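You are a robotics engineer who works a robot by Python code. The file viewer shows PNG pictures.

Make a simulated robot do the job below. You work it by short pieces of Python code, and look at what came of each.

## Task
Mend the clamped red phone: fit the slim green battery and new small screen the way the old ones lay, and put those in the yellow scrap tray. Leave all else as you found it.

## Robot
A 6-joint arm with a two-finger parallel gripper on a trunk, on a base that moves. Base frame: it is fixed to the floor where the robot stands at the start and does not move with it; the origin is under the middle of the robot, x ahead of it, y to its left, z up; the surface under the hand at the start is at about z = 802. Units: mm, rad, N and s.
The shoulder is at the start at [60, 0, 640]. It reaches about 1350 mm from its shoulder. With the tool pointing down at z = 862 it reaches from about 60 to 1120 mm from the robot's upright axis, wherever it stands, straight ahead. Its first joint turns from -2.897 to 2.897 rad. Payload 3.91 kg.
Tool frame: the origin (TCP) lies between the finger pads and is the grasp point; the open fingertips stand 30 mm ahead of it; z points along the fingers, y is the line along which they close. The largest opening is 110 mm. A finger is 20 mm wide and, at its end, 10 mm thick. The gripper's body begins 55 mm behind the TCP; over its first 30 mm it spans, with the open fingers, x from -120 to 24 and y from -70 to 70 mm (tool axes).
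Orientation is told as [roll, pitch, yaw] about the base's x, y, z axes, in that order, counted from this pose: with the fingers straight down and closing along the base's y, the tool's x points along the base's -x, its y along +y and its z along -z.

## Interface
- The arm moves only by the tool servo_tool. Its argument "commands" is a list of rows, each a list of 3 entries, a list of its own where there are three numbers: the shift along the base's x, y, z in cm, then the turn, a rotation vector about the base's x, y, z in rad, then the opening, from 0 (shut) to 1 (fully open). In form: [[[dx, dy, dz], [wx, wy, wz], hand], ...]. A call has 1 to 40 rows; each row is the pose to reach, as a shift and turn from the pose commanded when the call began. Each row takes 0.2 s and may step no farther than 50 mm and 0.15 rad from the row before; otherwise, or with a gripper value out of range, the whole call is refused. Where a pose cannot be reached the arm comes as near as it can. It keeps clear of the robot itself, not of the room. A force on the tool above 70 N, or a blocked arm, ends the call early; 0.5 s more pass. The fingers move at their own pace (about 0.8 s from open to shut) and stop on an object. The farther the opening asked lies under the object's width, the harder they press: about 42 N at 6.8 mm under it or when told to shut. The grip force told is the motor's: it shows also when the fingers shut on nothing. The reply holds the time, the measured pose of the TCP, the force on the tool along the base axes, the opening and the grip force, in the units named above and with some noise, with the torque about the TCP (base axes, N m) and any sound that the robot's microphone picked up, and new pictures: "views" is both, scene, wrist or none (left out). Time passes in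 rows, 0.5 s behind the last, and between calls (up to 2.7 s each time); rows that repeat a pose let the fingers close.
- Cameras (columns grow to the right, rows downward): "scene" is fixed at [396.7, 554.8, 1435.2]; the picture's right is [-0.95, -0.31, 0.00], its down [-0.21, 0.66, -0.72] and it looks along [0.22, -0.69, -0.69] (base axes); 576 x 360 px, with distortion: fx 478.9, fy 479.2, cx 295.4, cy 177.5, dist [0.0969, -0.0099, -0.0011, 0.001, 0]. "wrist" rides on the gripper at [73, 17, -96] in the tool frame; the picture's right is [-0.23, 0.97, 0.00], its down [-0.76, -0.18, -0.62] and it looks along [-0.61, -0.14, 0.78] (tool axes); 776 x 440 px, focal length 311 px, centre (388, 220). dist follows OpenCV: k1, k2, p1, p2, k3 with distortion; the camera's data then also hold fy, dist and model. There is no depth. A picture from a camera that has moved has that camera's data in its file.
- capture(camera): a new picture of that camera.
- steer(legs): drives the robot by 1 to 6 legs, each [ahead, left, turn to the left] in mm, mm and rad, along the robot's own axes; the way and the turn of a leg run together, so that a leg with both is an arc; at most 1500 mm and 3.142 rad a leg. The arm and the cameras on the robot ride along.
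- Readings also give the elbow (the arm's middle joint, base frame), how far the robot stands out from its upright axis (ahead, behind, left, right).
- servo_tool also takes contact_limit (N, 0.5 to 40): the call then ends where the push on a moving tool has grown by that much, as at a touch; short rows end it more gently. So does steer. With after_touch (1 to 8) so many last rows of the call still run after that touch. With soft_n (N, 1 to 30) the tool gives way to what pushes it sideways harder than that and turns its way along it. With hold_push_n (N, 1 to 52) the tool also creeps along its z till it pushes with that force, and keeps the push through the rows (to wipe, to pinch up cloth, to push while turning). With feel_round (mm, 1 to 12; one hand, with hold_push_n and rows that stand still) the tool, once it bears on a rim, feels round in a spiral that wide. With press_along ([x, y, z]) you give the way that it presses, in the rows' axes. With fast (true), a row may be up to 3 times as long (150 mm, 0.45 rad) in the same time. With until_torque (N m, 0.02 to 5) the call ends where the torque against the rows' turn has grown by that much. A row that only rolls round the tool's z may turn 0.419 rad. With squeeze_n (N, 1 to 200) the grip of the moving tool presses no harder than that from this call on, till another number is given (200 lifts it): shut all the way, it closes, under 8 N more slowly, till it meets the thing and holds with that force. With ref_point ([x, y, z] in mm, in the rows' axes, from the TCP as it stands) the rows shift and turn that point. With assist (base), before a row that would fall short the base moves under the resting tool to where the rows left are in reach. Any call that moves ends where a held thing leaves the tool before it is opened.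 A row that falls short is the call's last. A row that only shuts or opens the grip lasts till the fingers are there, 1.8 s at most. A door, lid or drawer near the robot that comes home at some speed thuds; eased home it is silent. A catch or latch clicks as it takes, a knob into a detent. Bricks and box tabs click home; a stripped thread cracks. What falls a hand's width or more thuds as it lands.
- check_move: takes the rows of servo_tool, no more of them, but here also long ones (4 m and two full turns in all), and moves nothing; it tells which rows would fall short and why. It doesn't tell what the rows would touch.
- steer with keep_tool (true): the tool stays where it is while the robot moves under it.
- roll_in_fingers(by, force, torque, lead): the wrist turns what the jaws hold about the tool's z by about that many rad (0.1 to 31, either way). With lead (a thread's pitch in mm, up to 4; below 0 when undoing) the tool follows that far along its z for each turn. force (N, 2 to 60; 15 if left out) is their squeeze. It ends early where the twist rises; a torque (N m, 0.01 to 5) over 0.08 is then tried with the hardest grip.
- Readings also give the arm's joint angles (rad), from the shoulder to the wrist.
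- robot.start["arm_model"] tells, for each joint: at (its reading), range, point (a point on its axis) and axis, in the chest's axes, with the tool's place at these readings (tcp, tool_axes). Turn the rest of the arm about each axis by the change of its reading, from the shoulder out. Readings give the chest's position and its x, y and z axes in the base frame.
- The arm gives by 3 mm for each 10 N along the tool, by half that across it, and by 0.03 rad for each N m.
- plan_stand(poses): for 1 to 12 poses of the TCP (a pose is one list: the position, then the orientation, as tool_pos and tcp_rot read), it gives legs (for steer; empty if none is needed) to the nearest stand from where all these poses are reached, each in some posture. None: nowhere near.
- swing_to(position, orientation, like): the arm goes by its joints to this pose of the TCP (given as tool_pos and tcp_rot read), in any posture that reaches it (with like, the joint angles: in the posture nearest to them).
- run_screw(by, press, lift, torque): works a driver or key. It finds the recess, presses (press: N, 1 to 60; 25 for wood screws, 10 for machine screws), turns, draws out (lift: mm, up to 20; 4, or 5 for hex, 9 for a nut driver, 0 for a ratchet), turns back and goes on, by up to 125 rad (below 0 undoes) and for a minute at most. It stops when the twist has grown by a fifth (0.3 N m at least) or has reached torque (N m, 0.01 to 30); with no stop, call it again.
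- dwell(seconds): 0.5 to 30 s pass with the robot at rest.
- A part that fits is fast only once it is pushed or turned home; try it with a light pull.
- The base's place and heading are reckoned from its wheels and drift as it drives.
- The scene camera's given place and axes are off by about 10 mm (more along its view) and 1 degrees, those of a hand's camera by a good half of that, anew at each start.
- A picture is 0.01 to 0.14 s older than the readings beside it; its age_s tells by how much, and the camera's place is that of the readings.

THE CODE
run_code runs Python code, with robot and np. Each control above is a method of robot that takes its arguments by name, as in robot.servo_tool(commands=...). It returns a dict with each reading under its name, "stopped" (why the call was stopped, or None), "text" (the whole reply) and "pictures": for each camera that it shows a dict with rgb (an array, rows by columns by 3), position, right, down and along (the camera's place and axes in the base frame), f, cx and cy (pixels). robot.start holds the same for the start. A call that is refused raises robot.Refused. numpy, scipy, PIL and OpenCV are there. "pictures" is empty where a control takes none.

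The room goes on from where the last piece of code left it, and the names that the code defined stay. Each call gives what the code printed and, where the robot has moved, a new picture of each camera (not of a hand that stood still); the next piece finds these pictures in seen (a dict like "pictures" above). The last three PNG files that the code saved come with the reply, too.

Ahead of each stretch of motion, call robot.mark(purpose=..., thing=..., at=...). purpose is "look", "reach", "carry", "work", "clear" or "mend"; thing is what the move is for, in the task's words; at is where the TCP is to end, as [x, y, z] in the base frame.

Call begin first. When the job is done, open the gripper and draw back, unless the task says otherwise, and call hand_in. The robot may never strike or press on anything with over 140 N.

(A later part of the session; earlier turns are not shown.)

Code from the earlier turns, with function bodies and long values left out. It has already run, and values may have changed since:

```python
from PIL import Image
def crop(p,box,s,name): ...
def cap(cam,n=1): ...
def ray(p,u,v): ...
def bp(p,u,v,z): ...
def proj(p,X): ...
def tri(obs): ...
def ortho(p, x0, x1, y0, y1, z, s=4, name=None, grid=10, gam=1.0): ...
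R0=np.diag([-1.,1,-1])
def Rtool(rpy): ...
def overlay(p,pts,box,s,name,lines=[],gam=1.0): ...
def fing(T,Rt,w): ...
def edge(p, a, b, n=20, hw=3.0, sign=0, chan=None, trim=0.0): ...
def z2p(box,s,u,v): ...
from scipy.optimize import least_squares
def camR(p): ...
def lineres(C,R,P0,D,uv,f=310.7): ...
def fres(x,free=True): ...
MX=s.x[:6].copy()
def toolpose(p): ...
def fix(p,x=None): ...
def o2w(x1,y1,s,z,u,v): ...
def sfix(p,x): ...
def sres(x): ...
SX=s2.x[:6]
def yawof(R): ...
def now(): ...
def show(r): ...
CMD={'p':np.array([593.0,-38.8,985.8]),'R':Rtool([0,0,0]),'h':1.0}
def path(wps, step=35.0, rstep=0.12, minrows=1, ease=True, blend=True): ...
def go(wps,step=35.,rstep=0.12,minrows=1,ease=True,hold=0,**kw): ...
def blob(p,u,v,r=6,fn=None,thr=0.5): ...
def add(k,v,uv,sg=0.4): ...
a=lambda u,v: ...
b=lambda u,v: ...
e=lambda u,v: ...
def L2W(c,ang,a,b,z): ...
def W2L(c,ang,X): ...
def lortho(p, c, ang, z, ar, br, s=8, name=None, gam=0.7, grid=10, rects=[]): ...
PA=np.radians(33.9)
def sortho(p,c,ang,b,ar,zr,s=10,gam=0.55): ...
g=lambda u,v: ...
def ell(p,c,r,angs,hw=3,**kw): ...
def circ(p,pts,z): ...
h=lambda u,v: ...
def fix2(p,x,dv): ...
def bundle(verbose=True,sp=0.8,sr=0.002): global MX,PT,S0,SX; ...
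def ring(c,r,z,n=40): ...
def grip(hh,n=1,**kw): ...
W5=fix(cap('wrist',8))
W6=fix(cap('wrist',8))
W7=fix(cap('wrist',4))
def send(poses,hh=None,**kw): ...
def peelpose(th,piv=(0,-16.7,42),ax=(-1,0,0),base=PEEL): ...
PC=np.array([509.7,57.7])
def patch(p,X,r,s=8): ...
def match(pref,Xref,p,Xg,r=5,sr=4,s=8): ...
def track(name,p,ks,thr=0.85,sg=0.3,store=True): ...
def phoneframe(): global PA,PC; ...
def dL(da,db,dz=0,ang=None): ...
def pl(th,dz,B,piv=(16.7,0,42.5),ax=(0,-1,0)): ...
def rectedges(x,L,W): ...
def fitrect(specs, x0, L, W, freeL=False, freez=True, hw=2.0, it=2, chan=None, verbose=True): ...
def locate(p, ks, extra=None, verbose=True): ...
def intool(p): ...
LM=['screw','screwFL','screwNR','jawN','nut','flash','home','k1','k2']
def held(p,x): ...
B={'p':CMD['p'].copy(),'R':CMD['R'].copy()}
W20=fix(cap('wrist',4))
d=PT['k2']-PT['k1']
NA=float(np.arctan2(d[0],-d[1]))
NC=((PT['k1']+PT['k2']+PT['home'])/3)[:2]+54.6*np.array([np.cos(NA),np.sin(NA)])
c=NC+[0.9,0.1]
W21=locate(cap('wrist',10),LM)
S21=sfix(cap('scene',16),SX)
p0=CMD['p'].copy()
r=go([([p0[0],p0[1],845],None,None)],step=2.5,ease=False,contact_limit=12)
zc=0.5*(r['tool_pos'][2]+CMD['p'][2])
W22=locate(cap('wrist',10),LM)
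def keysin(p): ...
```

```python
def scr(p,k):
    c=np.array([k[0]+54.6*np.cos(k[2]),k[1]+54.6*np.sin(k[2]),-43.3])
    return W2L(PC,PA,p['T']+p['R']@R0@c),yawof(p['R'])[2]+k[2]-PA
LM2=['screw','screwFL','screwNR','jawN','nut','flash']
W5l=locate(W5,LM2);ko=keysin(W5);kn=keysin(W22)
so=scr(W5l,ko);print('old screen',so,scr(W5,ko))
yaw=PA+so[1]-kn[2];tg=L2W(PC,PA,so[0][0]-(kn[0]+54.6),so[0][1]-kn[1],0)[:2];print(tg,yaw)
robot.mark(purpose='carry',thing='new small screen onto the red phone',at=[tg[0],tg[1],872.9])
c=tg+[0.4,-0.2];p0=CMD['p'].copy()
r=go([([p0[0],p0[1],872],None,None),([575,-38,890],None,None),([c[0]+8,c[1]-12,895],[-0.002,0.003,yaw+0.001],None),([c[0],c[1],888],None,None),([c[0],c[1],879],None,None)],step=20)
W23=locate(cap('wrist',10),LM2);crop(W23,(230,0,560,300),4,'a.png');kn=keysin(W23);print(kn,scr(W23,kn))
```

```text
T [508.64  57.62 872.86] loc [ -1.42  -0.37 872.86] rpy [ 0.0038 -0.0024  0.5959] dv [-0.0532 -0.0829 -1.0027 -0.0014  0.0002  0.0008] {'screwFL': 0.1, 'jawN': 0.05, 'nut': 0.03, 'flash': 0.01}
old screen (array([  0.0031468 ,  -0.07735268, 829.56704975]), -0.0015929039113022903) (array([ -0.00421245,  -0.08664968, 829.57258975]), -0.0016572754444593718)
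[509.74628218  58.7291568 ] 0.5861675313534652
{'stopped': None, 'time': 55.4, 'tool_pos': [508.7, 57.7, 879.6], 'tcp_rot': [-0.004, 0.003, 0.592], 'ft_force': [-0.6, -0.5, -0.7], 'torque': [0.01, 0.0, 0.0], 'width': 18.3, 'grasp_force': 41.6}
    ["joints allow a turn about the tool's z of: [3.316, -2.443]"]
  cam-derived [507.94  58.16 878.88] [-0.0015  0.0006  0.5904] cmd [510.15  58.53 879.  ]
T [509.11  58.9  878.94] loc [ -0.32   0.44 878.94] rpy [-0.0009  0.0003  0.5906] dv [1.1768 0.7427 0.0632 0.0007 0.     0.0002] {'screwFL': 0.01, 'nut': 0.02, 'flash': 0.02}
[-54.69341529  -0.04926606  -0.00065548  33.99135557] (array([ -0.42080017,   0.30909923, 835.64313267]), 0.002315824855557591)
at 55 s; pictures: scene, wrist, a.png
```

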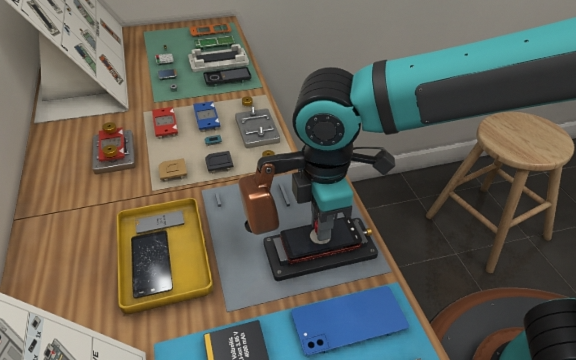

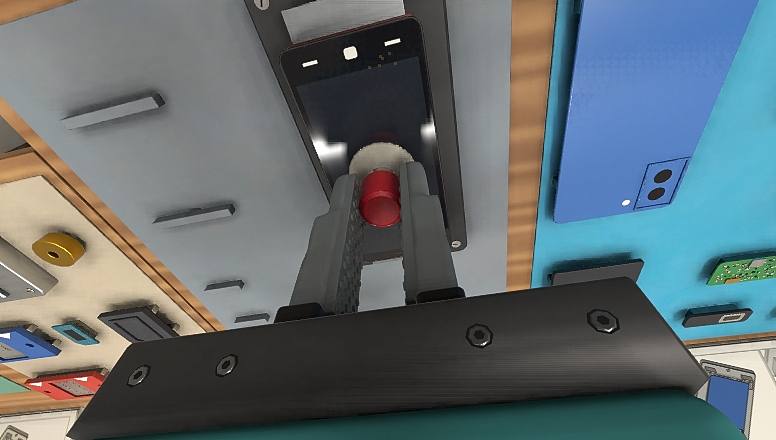

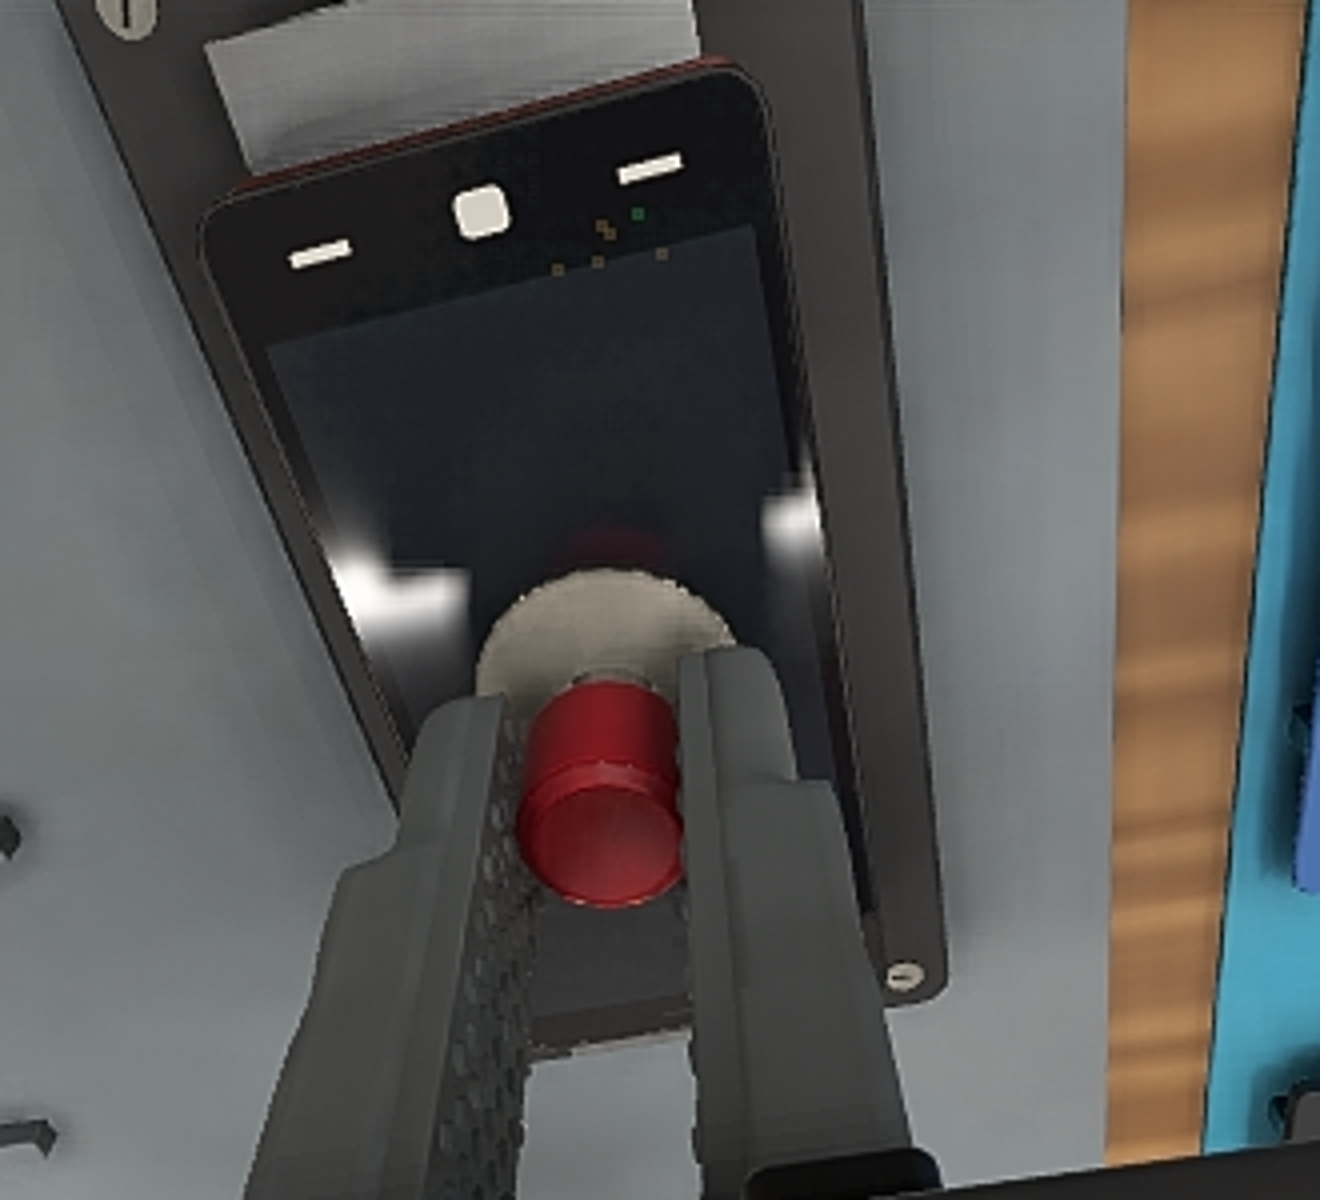

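```python
def locate2(p,ks):
    q=locate(p,ks,verbose=False);ob_=dict(q['ob']);base=fix2(p,MX,np.zeros(6))
    # straight edges of the clamp, measured in the reference view W5
    ED=[('jawR',(-72,-23.8),(-64,-23.8),825.6),('jawNear',(-73.7,-22),(-73.7,-10),825.6),('jawLeft',(-66,23.8),(-63.5,23.8),825.6),('plL',(-55,41),(-15,41),813.5),('plL2',(-10,41),(60,41),813.5),('plR',(-75,-41),(-45,-41),813.5),('plR2',(-40,-41),(-5,-41),813.5)]
    LN=[]
    for nm,a,b,z in ED:
        A,Bq=L2W(PC,PA,*a,z),L2W(PC,PA,*b,z)
        e0=edge(W5,*proj(W5,[A,Bq]),12,3.5,sign=0)[:,:2];X=np.array([bp(W5,u,v,z) for u,v in e0]);m=X.mean(0);dd=np.linalg.svd(X-m)[2][0]
        uv=edge(q,*proj(q,[X[0],X[-1]]),12,2.0,sign=0)[:,:2];LN.append((nm,m,dd,uv,np.std(np.cross(X-m,dd)[:,2])))
    def f(d):
        c=fix2(p,MX,d)
        return np.r_[np.concatenate([(proj(c,PT[k])[0]-uv)/0.15 for k,uv in ob_.items()]),np.concatenate([lineres(c['position'],camR(c),m,dd,uv)/0.5 for nm,m,dd,uv,sd in LN]),d[:3]/0.8,d[3:]/0.0015]
    s=least_squares(f,np.r_[q['T']-base['T'],0,0,0],loss='soft_l1',f_scale=2,x_scale=[1,1,1,.002,.002,.002]);c=fix2(p,MX,s.x)
    print('T',W2L(PC,PA,c['T']).round(2),yawof(c['R']).round(4),[(nm,round(float(np.median(lineres(c['position'],camR(c),m,dd,uv))),2),round(float(sd),2)) for nm,m,dd,uv,sd in LN]);return c
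W23=locate2(W23,LM2);print(scr(W23,kn))
i=[lortho(p,PC,PA,825.6,(-80,-30),(-45,45),12,None,0.6,5) for p in(W5,W23)]
Image.fromarray(np.hstack(i)).save('a.png')
```

```text
T [ -0.15   0.47 878.97] [-0.0011  0.0014  0.5904] [('jawR', -0.04, 0.03), ('jawNear', 0.1, 0.04), ('jawLeft', 0.06, 0.04), ('plL', -0.01, 0.07), ('plL2', 0.02, 0.08), ('plR', -0.01, 0.03), ('plR2', -0.01, 0.02)]
(array([ -0.29784294,   0.33689798, 835.67154163]), 0.002141045988117374)
at 55 s; pictures: a.png
```

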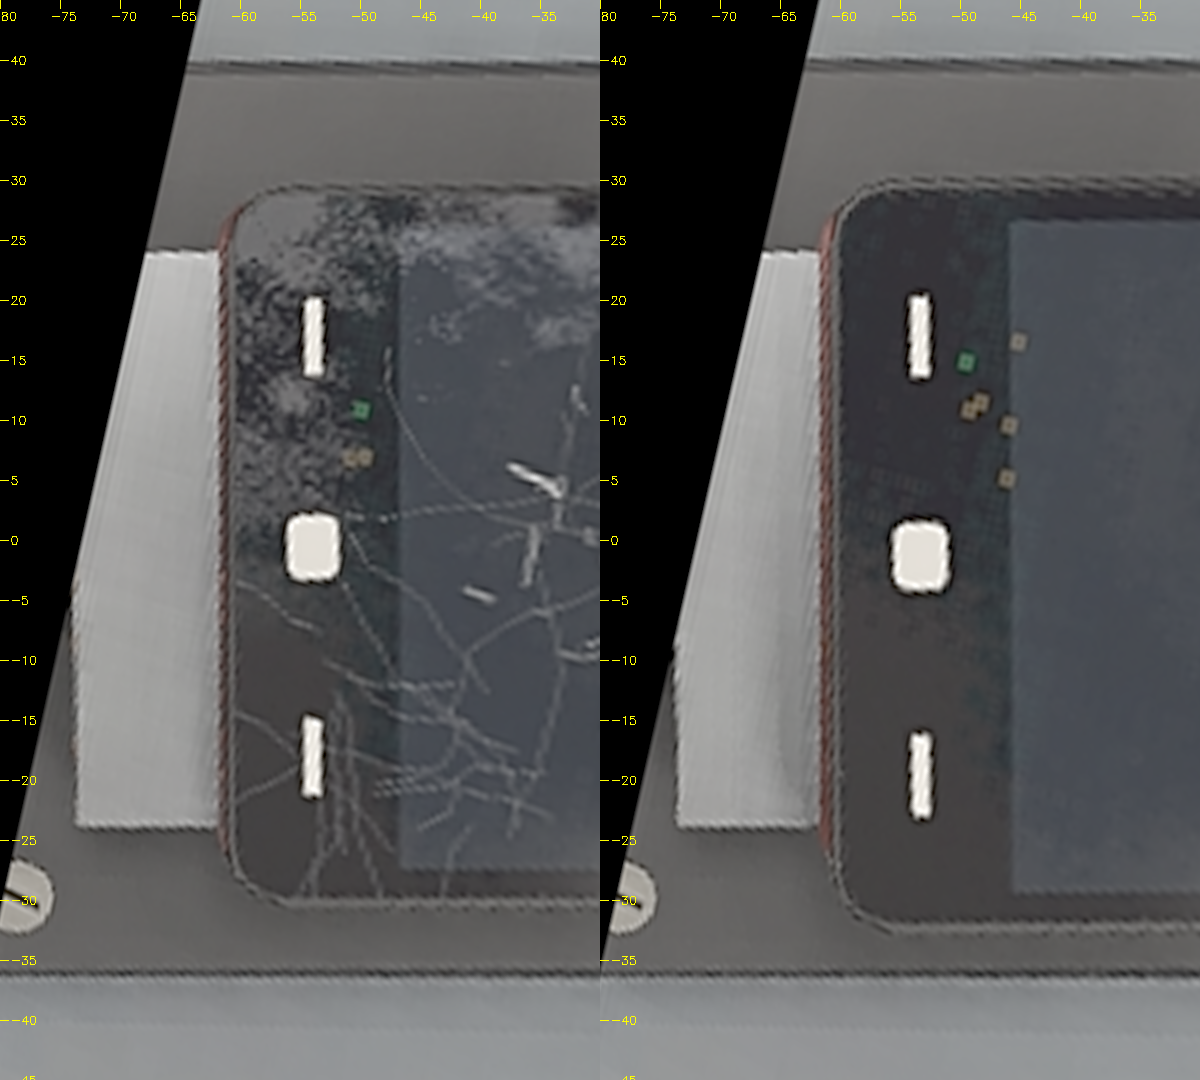

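```python
p0=CMD['p']+dL(0.45,-0.27);rp=yawof(CMD['R'])+[0,0,-0.0037]
r=go([([p0[0],p0[1],877.5],rp,None),([p0[0],p0[1],868],None,None)],step=1.5,ease=False,contact_limit=4)
zc=0.5*(r['tool_pos'][2]+CMD['p'][2]);CMD['p']=np.array([p0[0],p0[1],zc]);print(zc)
W24=locate2(cap('wrist',10),LM2);crop(W24,(230,0,560,300),4,'a.png');kn=keysin(W24);print(kn,scr(W24,kn))
```

```text
{'stopped': "stopped in row 7: the force on the tool changed by as much as was asked; the commanded pose now lies on the row's line, as far along as the tool got", 'time': 57.3, 'tool_pos': [510.0, 57.8, 871.9], 'tcp_rot': [-0.001, 0.003, 0.583], 'ft_force': [0.4, -0.3, 0.9], 'torque': [-0.02, -0.02, 0.0], 'width': 18.3, 'grasp_force': 42.0}
    ["joints allow a turn about the tool's z of: [3.316, -2.443]", "stopped in row 7: the force on the tool changed by as much as was asked; the commanded pose now lies on the row's line, as far along as the tool got"]
  cam-derived [508.54  58.92 871.56] [0.0006 0.0018 0.5826] cmd [508.54  58.92 871.56]
871.7297737173923
T [ -0.19  -0.23 872.79] [-0.0005  0.0017  0.5819] [('jawR', 0.0, 0.03), ('jawNear', -0.13, 0.04), ('jawLeft', 0.06, 0.04), ('plL', -0.06, 0.07), ('plL2', 0.04, 0.08), ('plR', -0.04, 0.03), ('plR2', -0.08, 0.02)]
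[-54.74831556  -0.0130063    0.00043591  34.03942612] (array([ -0.41428749,  -0.23566324, 829.48667683]), -0.005255896936280258)
at 57 s; pictures: scene, wrist, a.png
```

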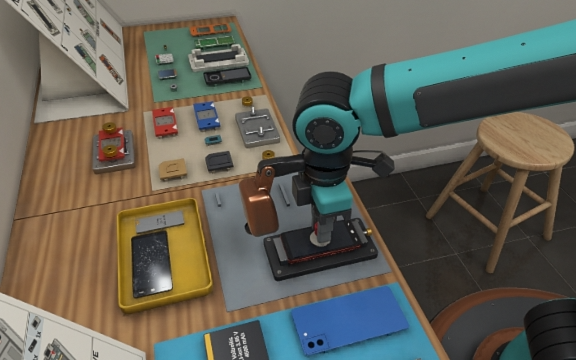

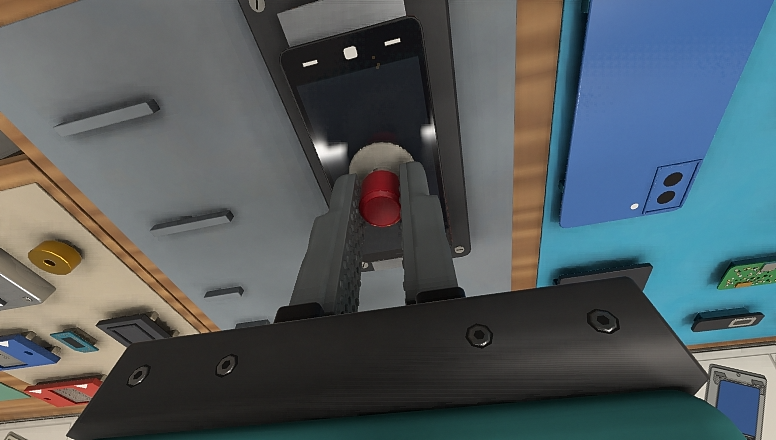

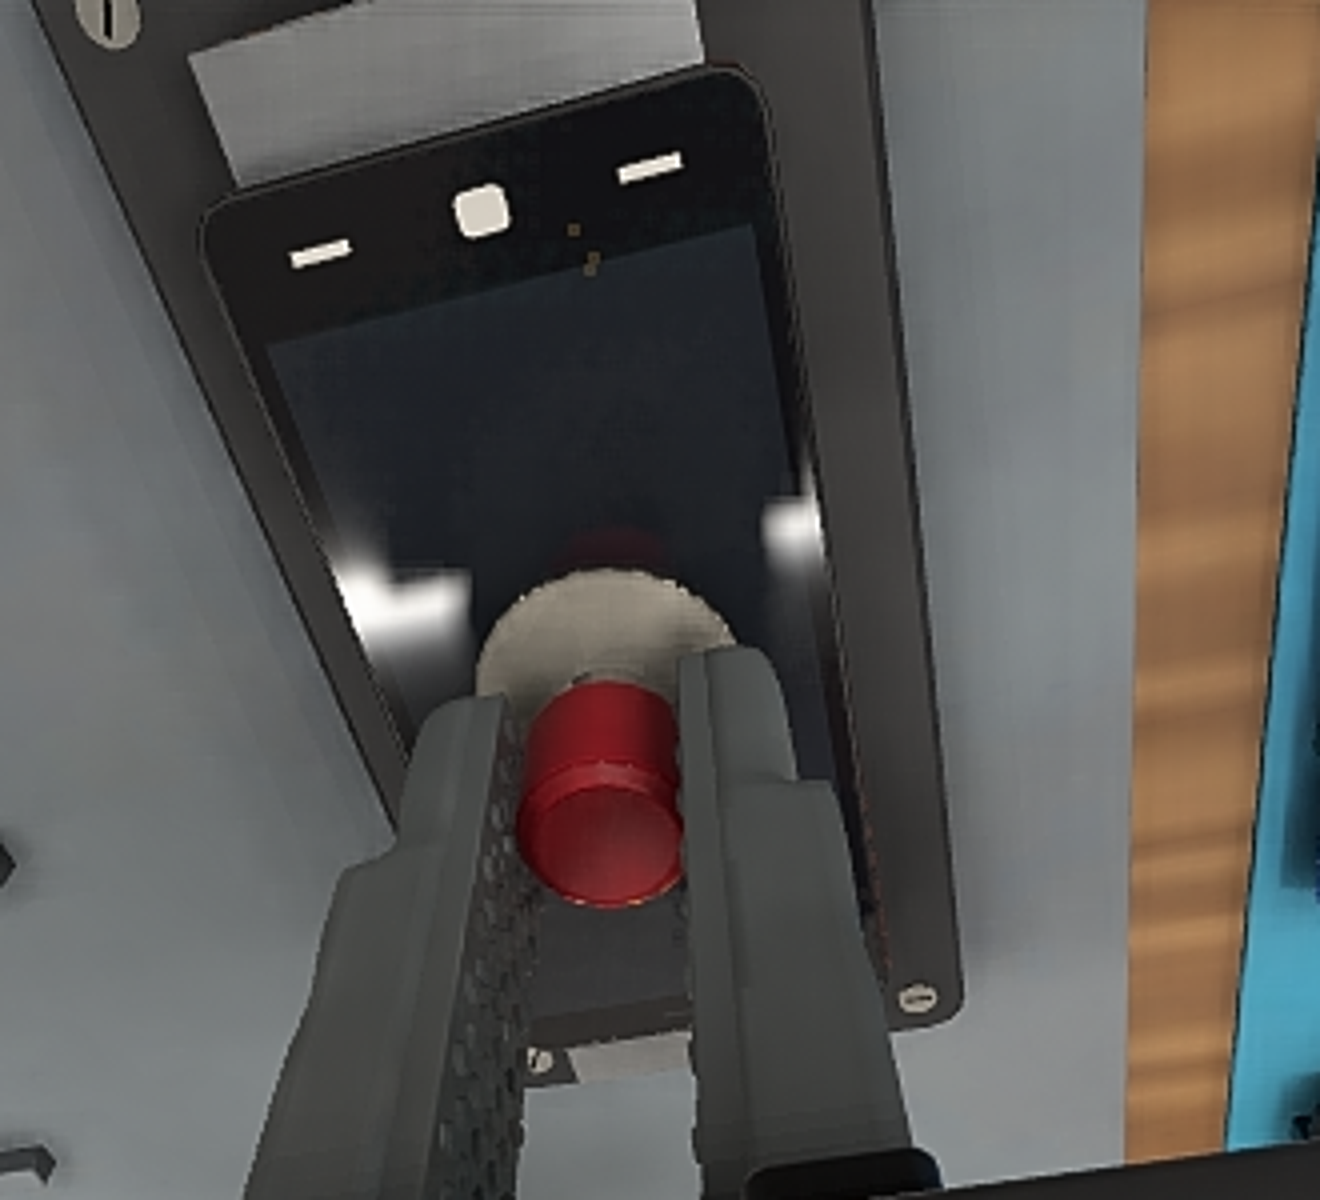

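```python
CMD['p'][2]=872.8
robot.mark(purpose='work',thing='press the new screen home',at=[tg[0],tg[1],872.5])
p0=CMD['p']+dL(0.5,0.2);rp=yawof(CMD['R'])+[0,0,0.003]
Rr=Rtool(rp)
r=send([(np.array([p0[0],p0[1],z]),Rr) for z in(872.8,872.8,871,869,867,866,866,866)])
W25=locate2(cap('wrist',10),LM2);crop(W25,(230,0,560,300),4,'a.png');kn=keysin(W25);print(kn,scr(W25,kn))
```

```text
{'stopped': None, 'time': 59.0, 'tool_pos': [510.2, 59.4, 872.1], 'tcp_rot': [-0.001, 0.001, 0.583], 'ft_force': [-0.3, 0.6, 15.7], 'torque': [0.0, -0.01, 0.03], 'width': 18.3, 'grasp_force': 41.6}
    ['mean force: [-0.61, 0.88, 15.59]', "joints allow a turn about the tool's z of: [3.316, -2.443]"]
T [  0.74   0.38 872.67] [-0.0007  0.0001  0.582 ] [('jawR', 0.09, 0.03), ('jawNear', 0.12, 0.04), ('jawLeft', 0.03, 0.04), ('plL', -0.01, 0.07), ('plL2', -0.03, 0.08), ('plR', 0.0, 0.03), ('plR2', -0.04, 0.02)]
[-54.71612214   0.00083272  -0.00014428  34.06294016] (array([  0.61417738,   0.3427905 , 829.36619823]), -0.0057813530769667)
at 59 s; pictures: scene, wrist, a.png
```

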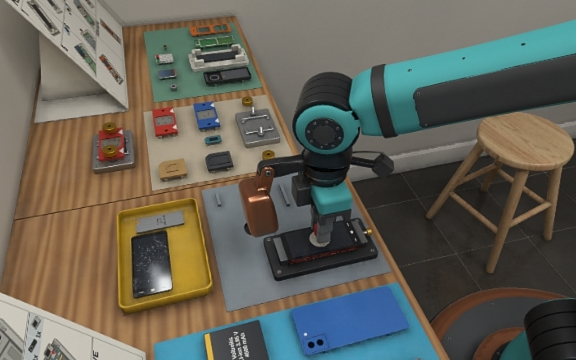

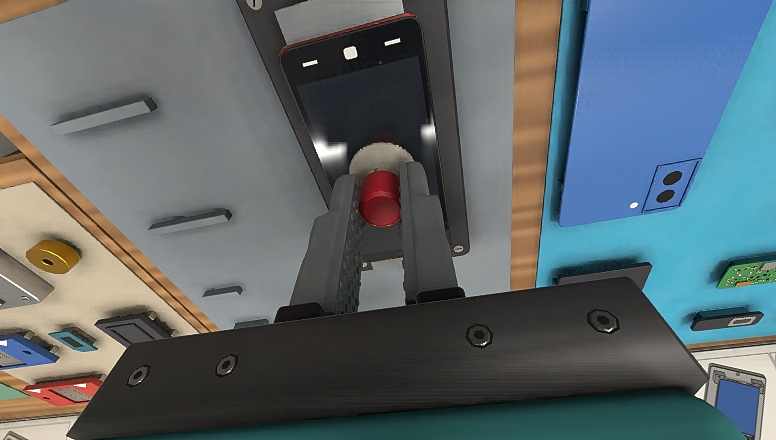

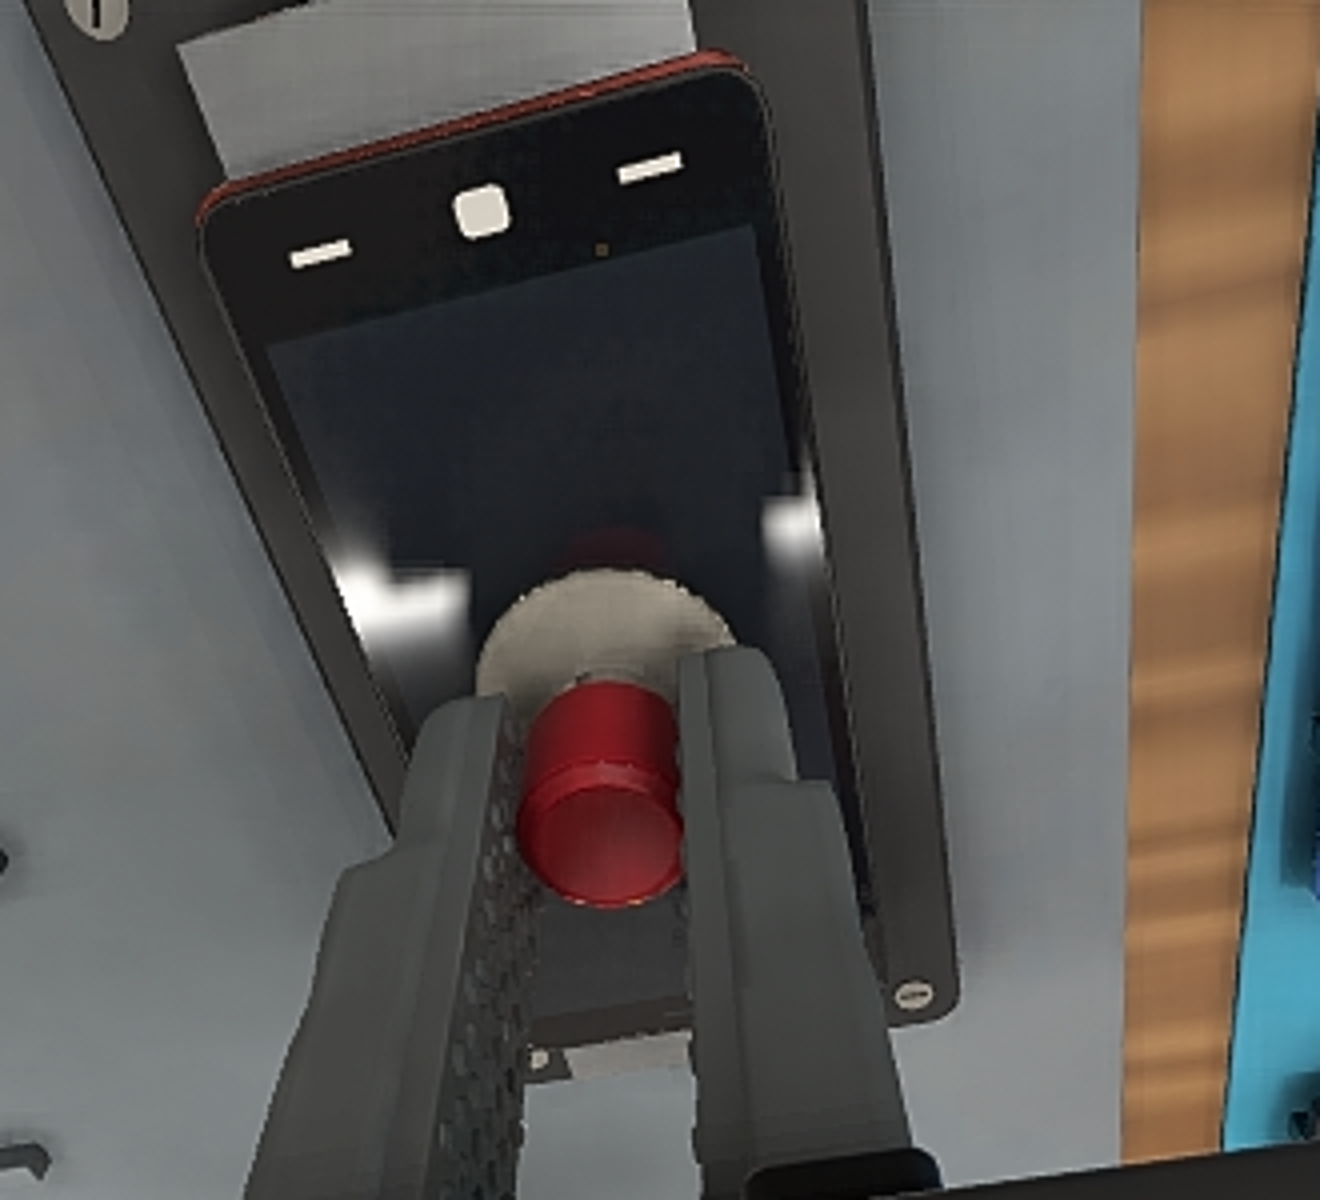

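```python
robot.mark(purpose='work',thing='check the new screen with a light pull',at=[tg[0],tg[1],874])
p1=CMD['p'].copy();p0=CMD['p']+dL(-0.35,-0.25);Rr=Rtool(yawof(CMD['R'])+[0,0,0.003])
r=send([(np.array([p1[0],p1[1],870]),CMD['R']),(np.array([p1[0],p1[1],872.5]),CMD['R'])]+[(np.array([p0[0],p0[1],874.0]),Rr)]*4)
W26=locate2(cap('wrist',10),LM2);crop(W26,(230,0,560,300),4,'a.png');kn=keysin(W26);print(kn,scr(W26,kn))
```

```text
{'stopped': None, 'time': 60.3, 'tool_pos': [510.7, 58.5, 874.9], 'tcp_rot': [0.0, 0.005, 0.592], 'ft_force': [-0.1, -0.1, -0.4], 'torque': [0.02, -0.01, 0.0], 'width': 18.3, 'grasp_force': 42.1}
    ['mean force: [0.32, -0.27, 0.47]', "joints allow a turn about the tool's z of: [3.316, -2.443]"]
T [  0.53  -0.07 874.06] [0.0001 0.0022 0.5904] [('jawR', -0.04, 0.03), ('jawNear', -0.02, 0.04), ('jawLeft', 0.02, 0.04), ('plL', 0.0, 0.07), ('plL2', 0.02, 0.08), ('plR', 0.02, 0.03), ('plR2', -0.04, 0.02)]
[-54.70253468  -0.03972791  -0.00042325  34.05531742] (array([  0.33714727,  -0.12402163, 830.75940511]), 0.002300812207117864)
at 60 s; pictures: scene, wrist, a.png
```

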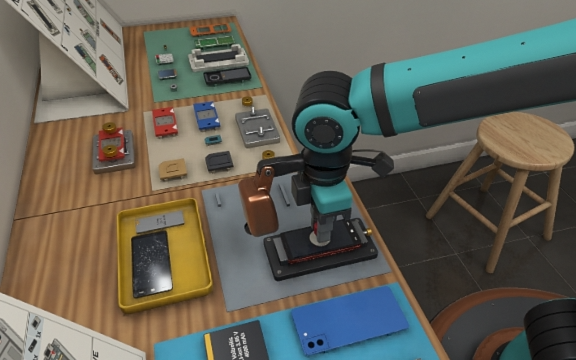

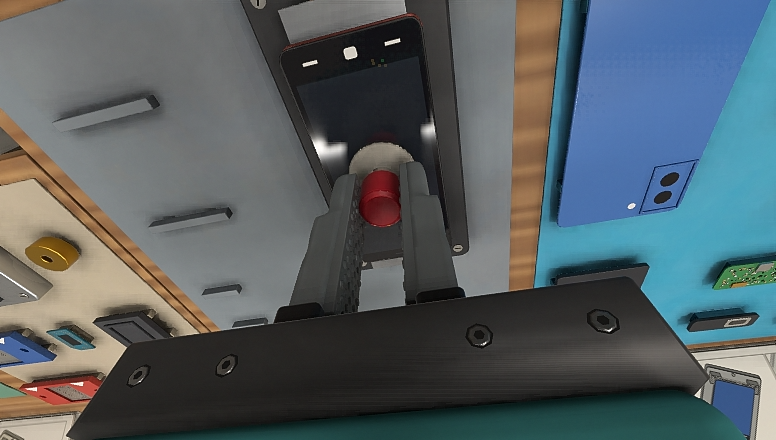

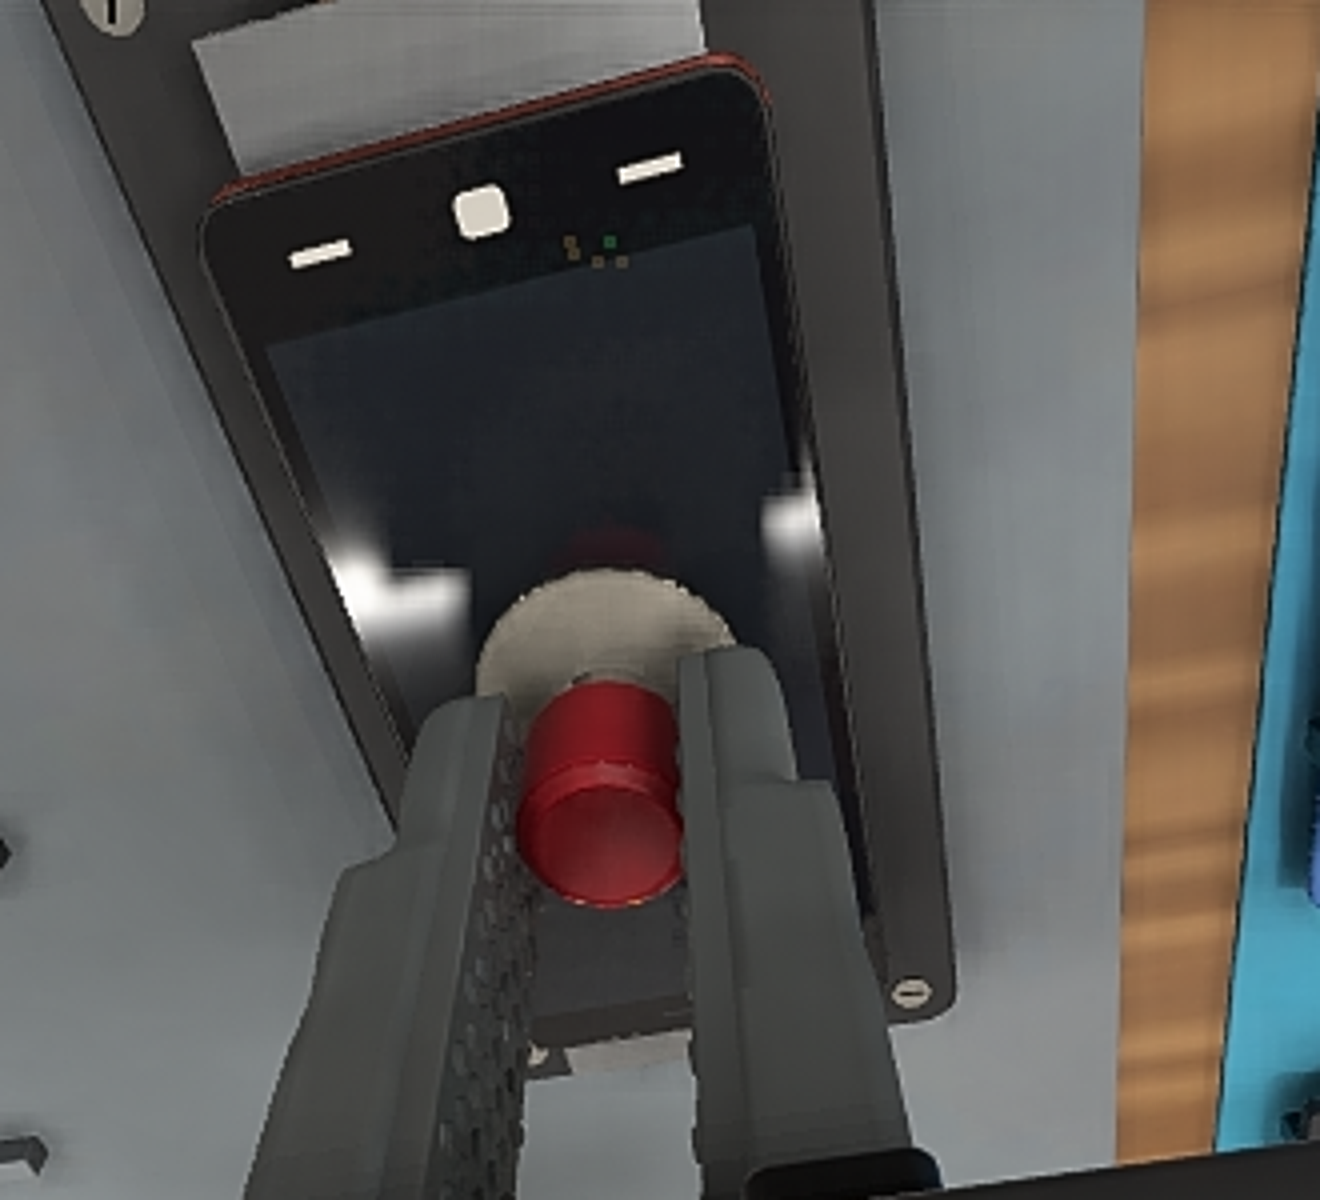

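```python
robot.mark(purpose='work',thing='press the new screen home',at=[tg[0],tg[1],872.5])
p0=CMD['p']+dL(-0.15,0.0);Rr=CMD['R'].copy()
r=send([(np.array([p0[0],p0[1],z]),Rr) for z in(873,871.5,869,866.5,864,862,861,861)])
W27=locate2(cap('wrist',10),LM2);crop(W27,(230,0,560,300),4,'a.png');kn=keysin(W27);print(kn,scr(W27,kn))
```

```text
{'stopped': None, 'time': 62.0, 'tool_pos': [510.1, 58.2, 872.7], 'tcp_rot': [0.0, 0.001, 0.591], 'ft_force': [-0.8, 0.1, 29.0], 'torque': [0.04, 0.03, -0.04], 'width': 18.3, 'grasp_force': 41.7}
    ["joints allow a turn about the tool's z of: [3.316, -2.443]"]
T [  0.25  -0.16 872.57] [-0.0003 -0.0003  0.5901] [('jawR', -0.02, 0.03), ('jawNear', -0.41, 0.04), ('jawLeft', 0.03, 0.04), ('plL', -0.13, 0.07), ('plL2', 0.06, 0.08), ('plR', 0.02, 0.03), ('plR2', -0.09, 0.02)]
[-54.69877449  -0.0369122   -0.00017198  34.03798597] (array([  0.16749561,  -0.21305521, 829.26857735]), 0.0023354340704748733)
at 62 s; pictures: scene, wrist, a.png
```

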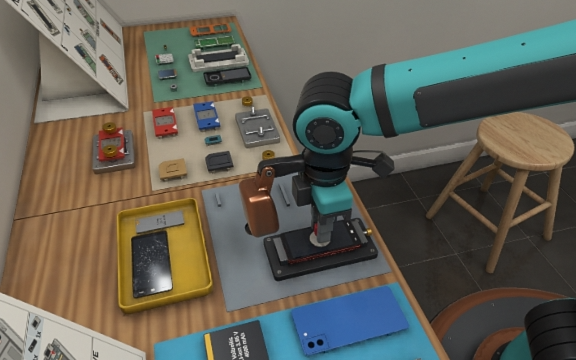

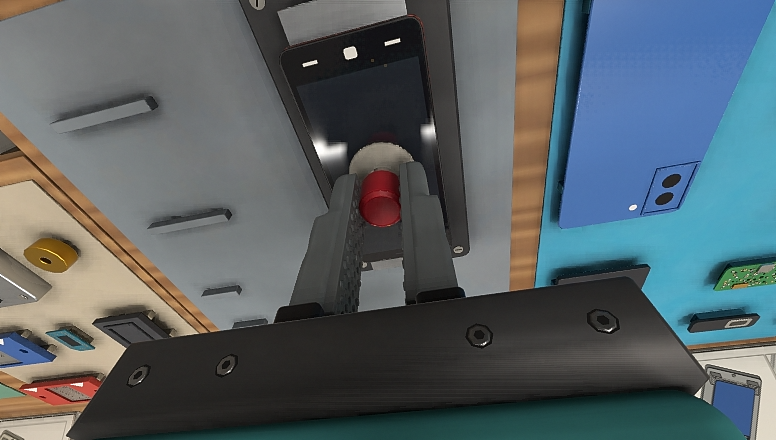

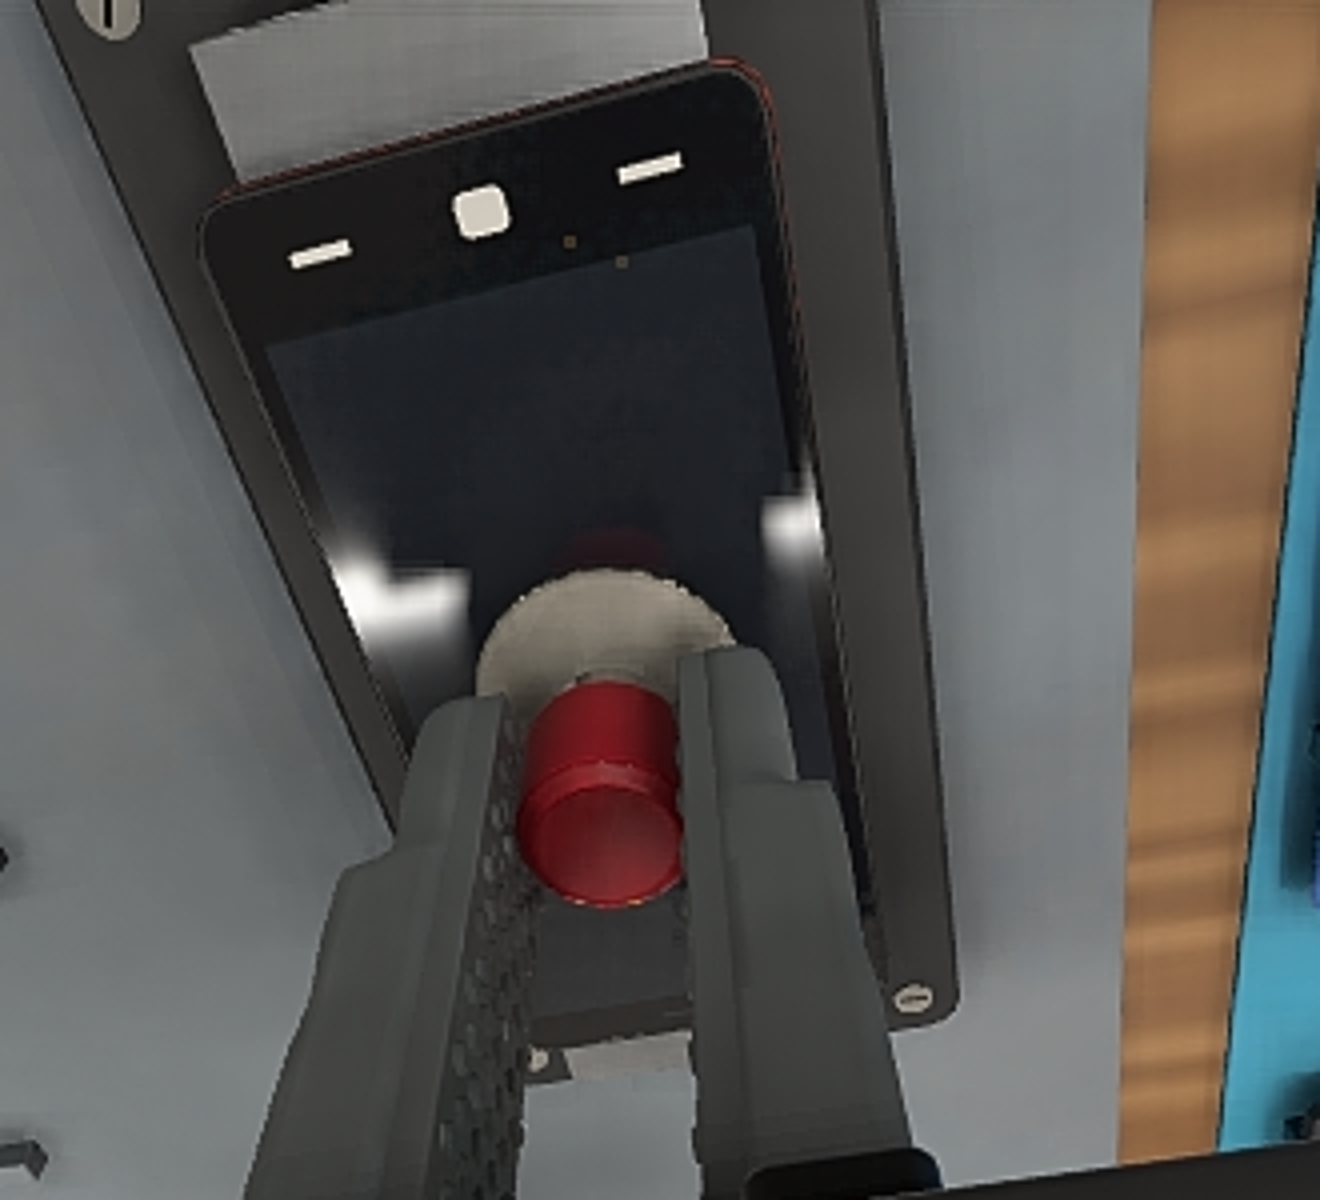

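```python
robot.mark(purpose='work',thing='check the new screen with a light pull',at=[tg[0],tg[1],874])
p0=CMD['p'].copy()
r=send([(np.array([p0[0],p0[1],z]),Rr) for z in(861,861,861,865,869,872.5,874,874,874,874)])
W28=locate2(cap('wrist',10),LM2);crop(W28,(230,0,560,300),4,'a.png');kn=keysin(W28);print(kn,scr(W28,kn))
```

```text
{'stopped': None, 'time': 64.1, 'tool_pos': [511.1, 57.3, 874.5], 'tcp_rot': [0.0, 0.004, 0.592], 'ft_force': [0.5, 0.0, 1.1], 'torque': [0.0, -0.01, 0.01], 'width': 18.3, 'grasp_force': 41.8}
    ['mean force: [0.28, 0.14, 0.62]', "joints allow a turn about the tool's z of: [3.316, -2.443]"]
T [  0.22  -0.5  873.94] [0.0002 0.003  0.5903] [('jawR', -0.01, 0.03), ('jawNear', -0.13, 0.04), ('jawLeft', -0.03, 0.04), ('plL', 0.01, 0.07), ('plL2', 0.08, 0.08), ('plR', -0.03, 0.03), ('plR2', -0.02, 0.02)]
[-54.71216084  -0.02403633  -0.000093    34.10567811] (array([ -0.02354847,  -0.51806215, 830.63774868]), 0.0025985999778418423)
at 64 s; pictures: scene, wrist, a.png
```

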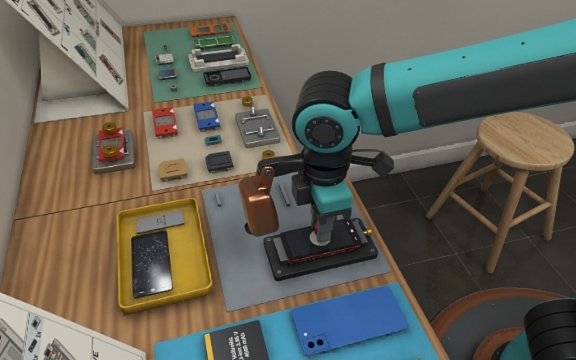

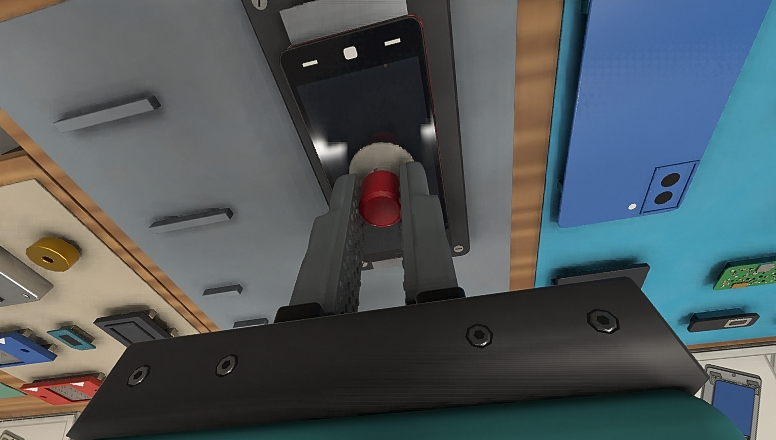

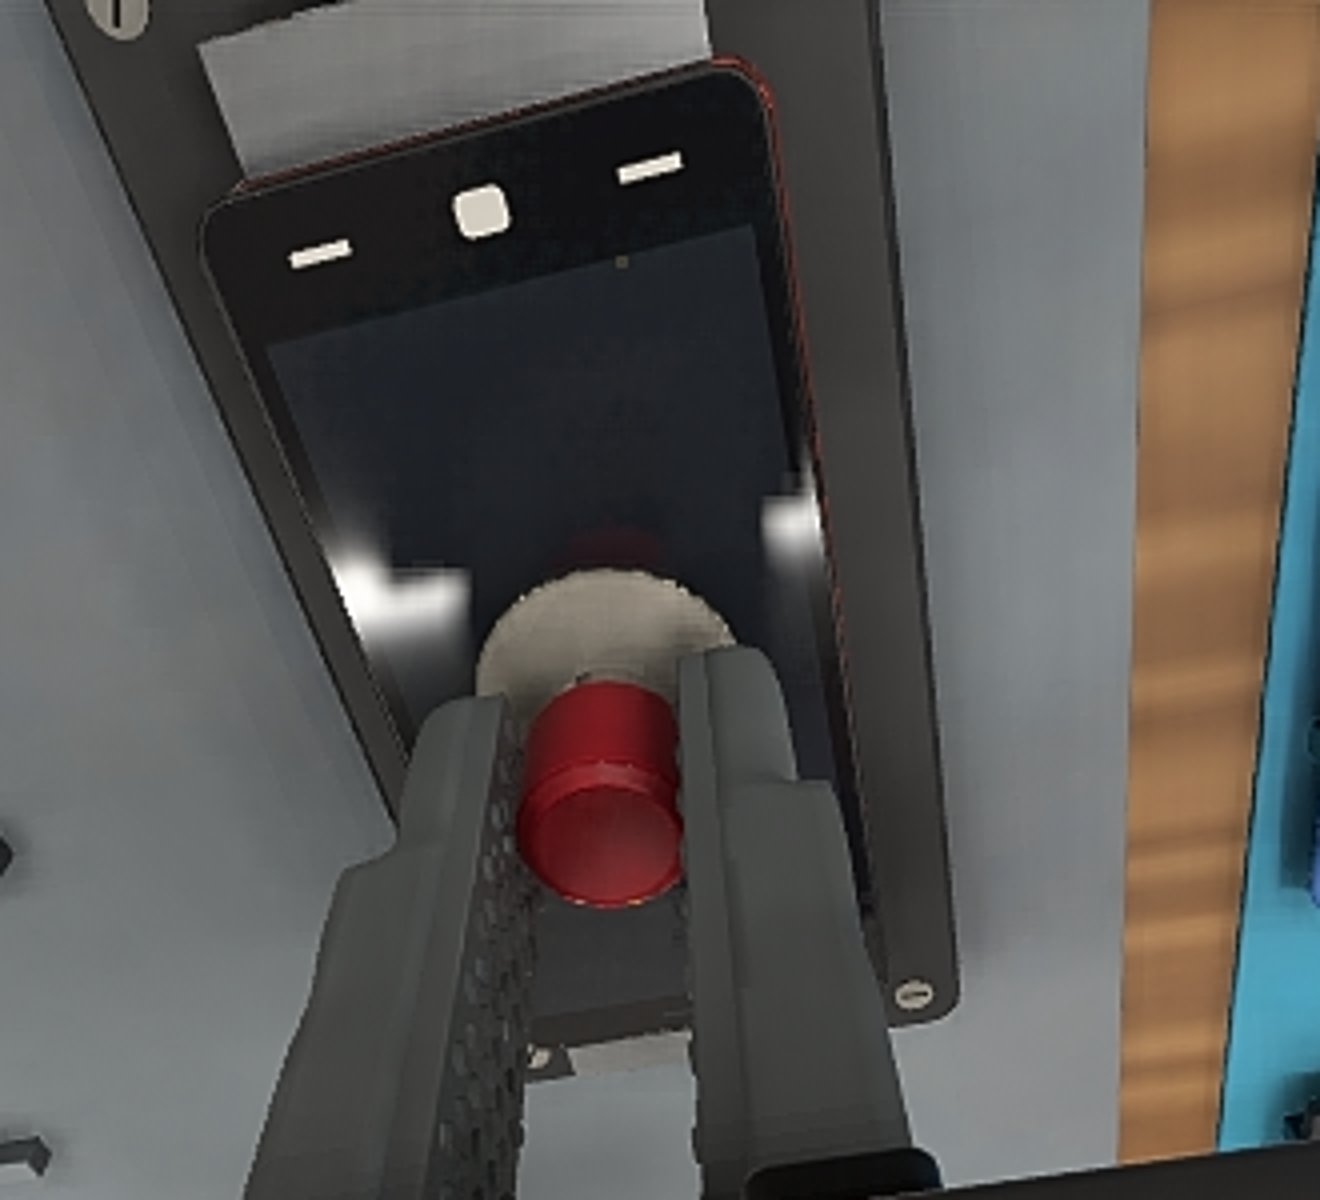

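```python
p0=CMD['p']+dL(0.0,0.35);B={'p':np.array([p0[0],p0[1],872.8]),'R':CMD['R'].copy()}
robot.mark(purpose='work',thing='peel the suction cup off the new screen and press it home',at=list(pl(0.2,-8,B)[0]))
r=send([pl(t,dz,B) for t,dz in((0,0.6),(0.0,-1.5),(0.0,-4),(0.04,-5),(0.09,-5),(0.15,-5),(0.2,-6),(0.2,-9),(0.2,-10),(0.2,-10))])
W29=locate(cap('wrist',10),LM2);crop(W29,(230,0,560,300),4,'a.png')
```

```text
{'stopped': None, 'time': 66.2, 'tool_pos': [503.2, 53.4, 872.7], 'tcp_rot': [-0.009, -0.199, 0.591], 'ft_force': [2.5, -1.6, 22.2], 'torque': [-0.21, -0.02, 0.06], 'width': 18.3, 'grasp_force': 41.4}
    ["joints allow a turn about the tool's z of: [3.491, -2.443]", 'heard: snap']
T [502.37  54.11 873.85] loc [ -8.58   0.18 873.85] rpy [-0.0053 -0.2003  0.5907] dv [0.6269 0.0073 0.3406 0.0015 0.0003 0.0001] {'screwFL': 0.04, 'jawN': 0.03, 'nut': 0.03, 'flash': 0.07}
at 66 s; pictures: scene, wrist, a.png
```

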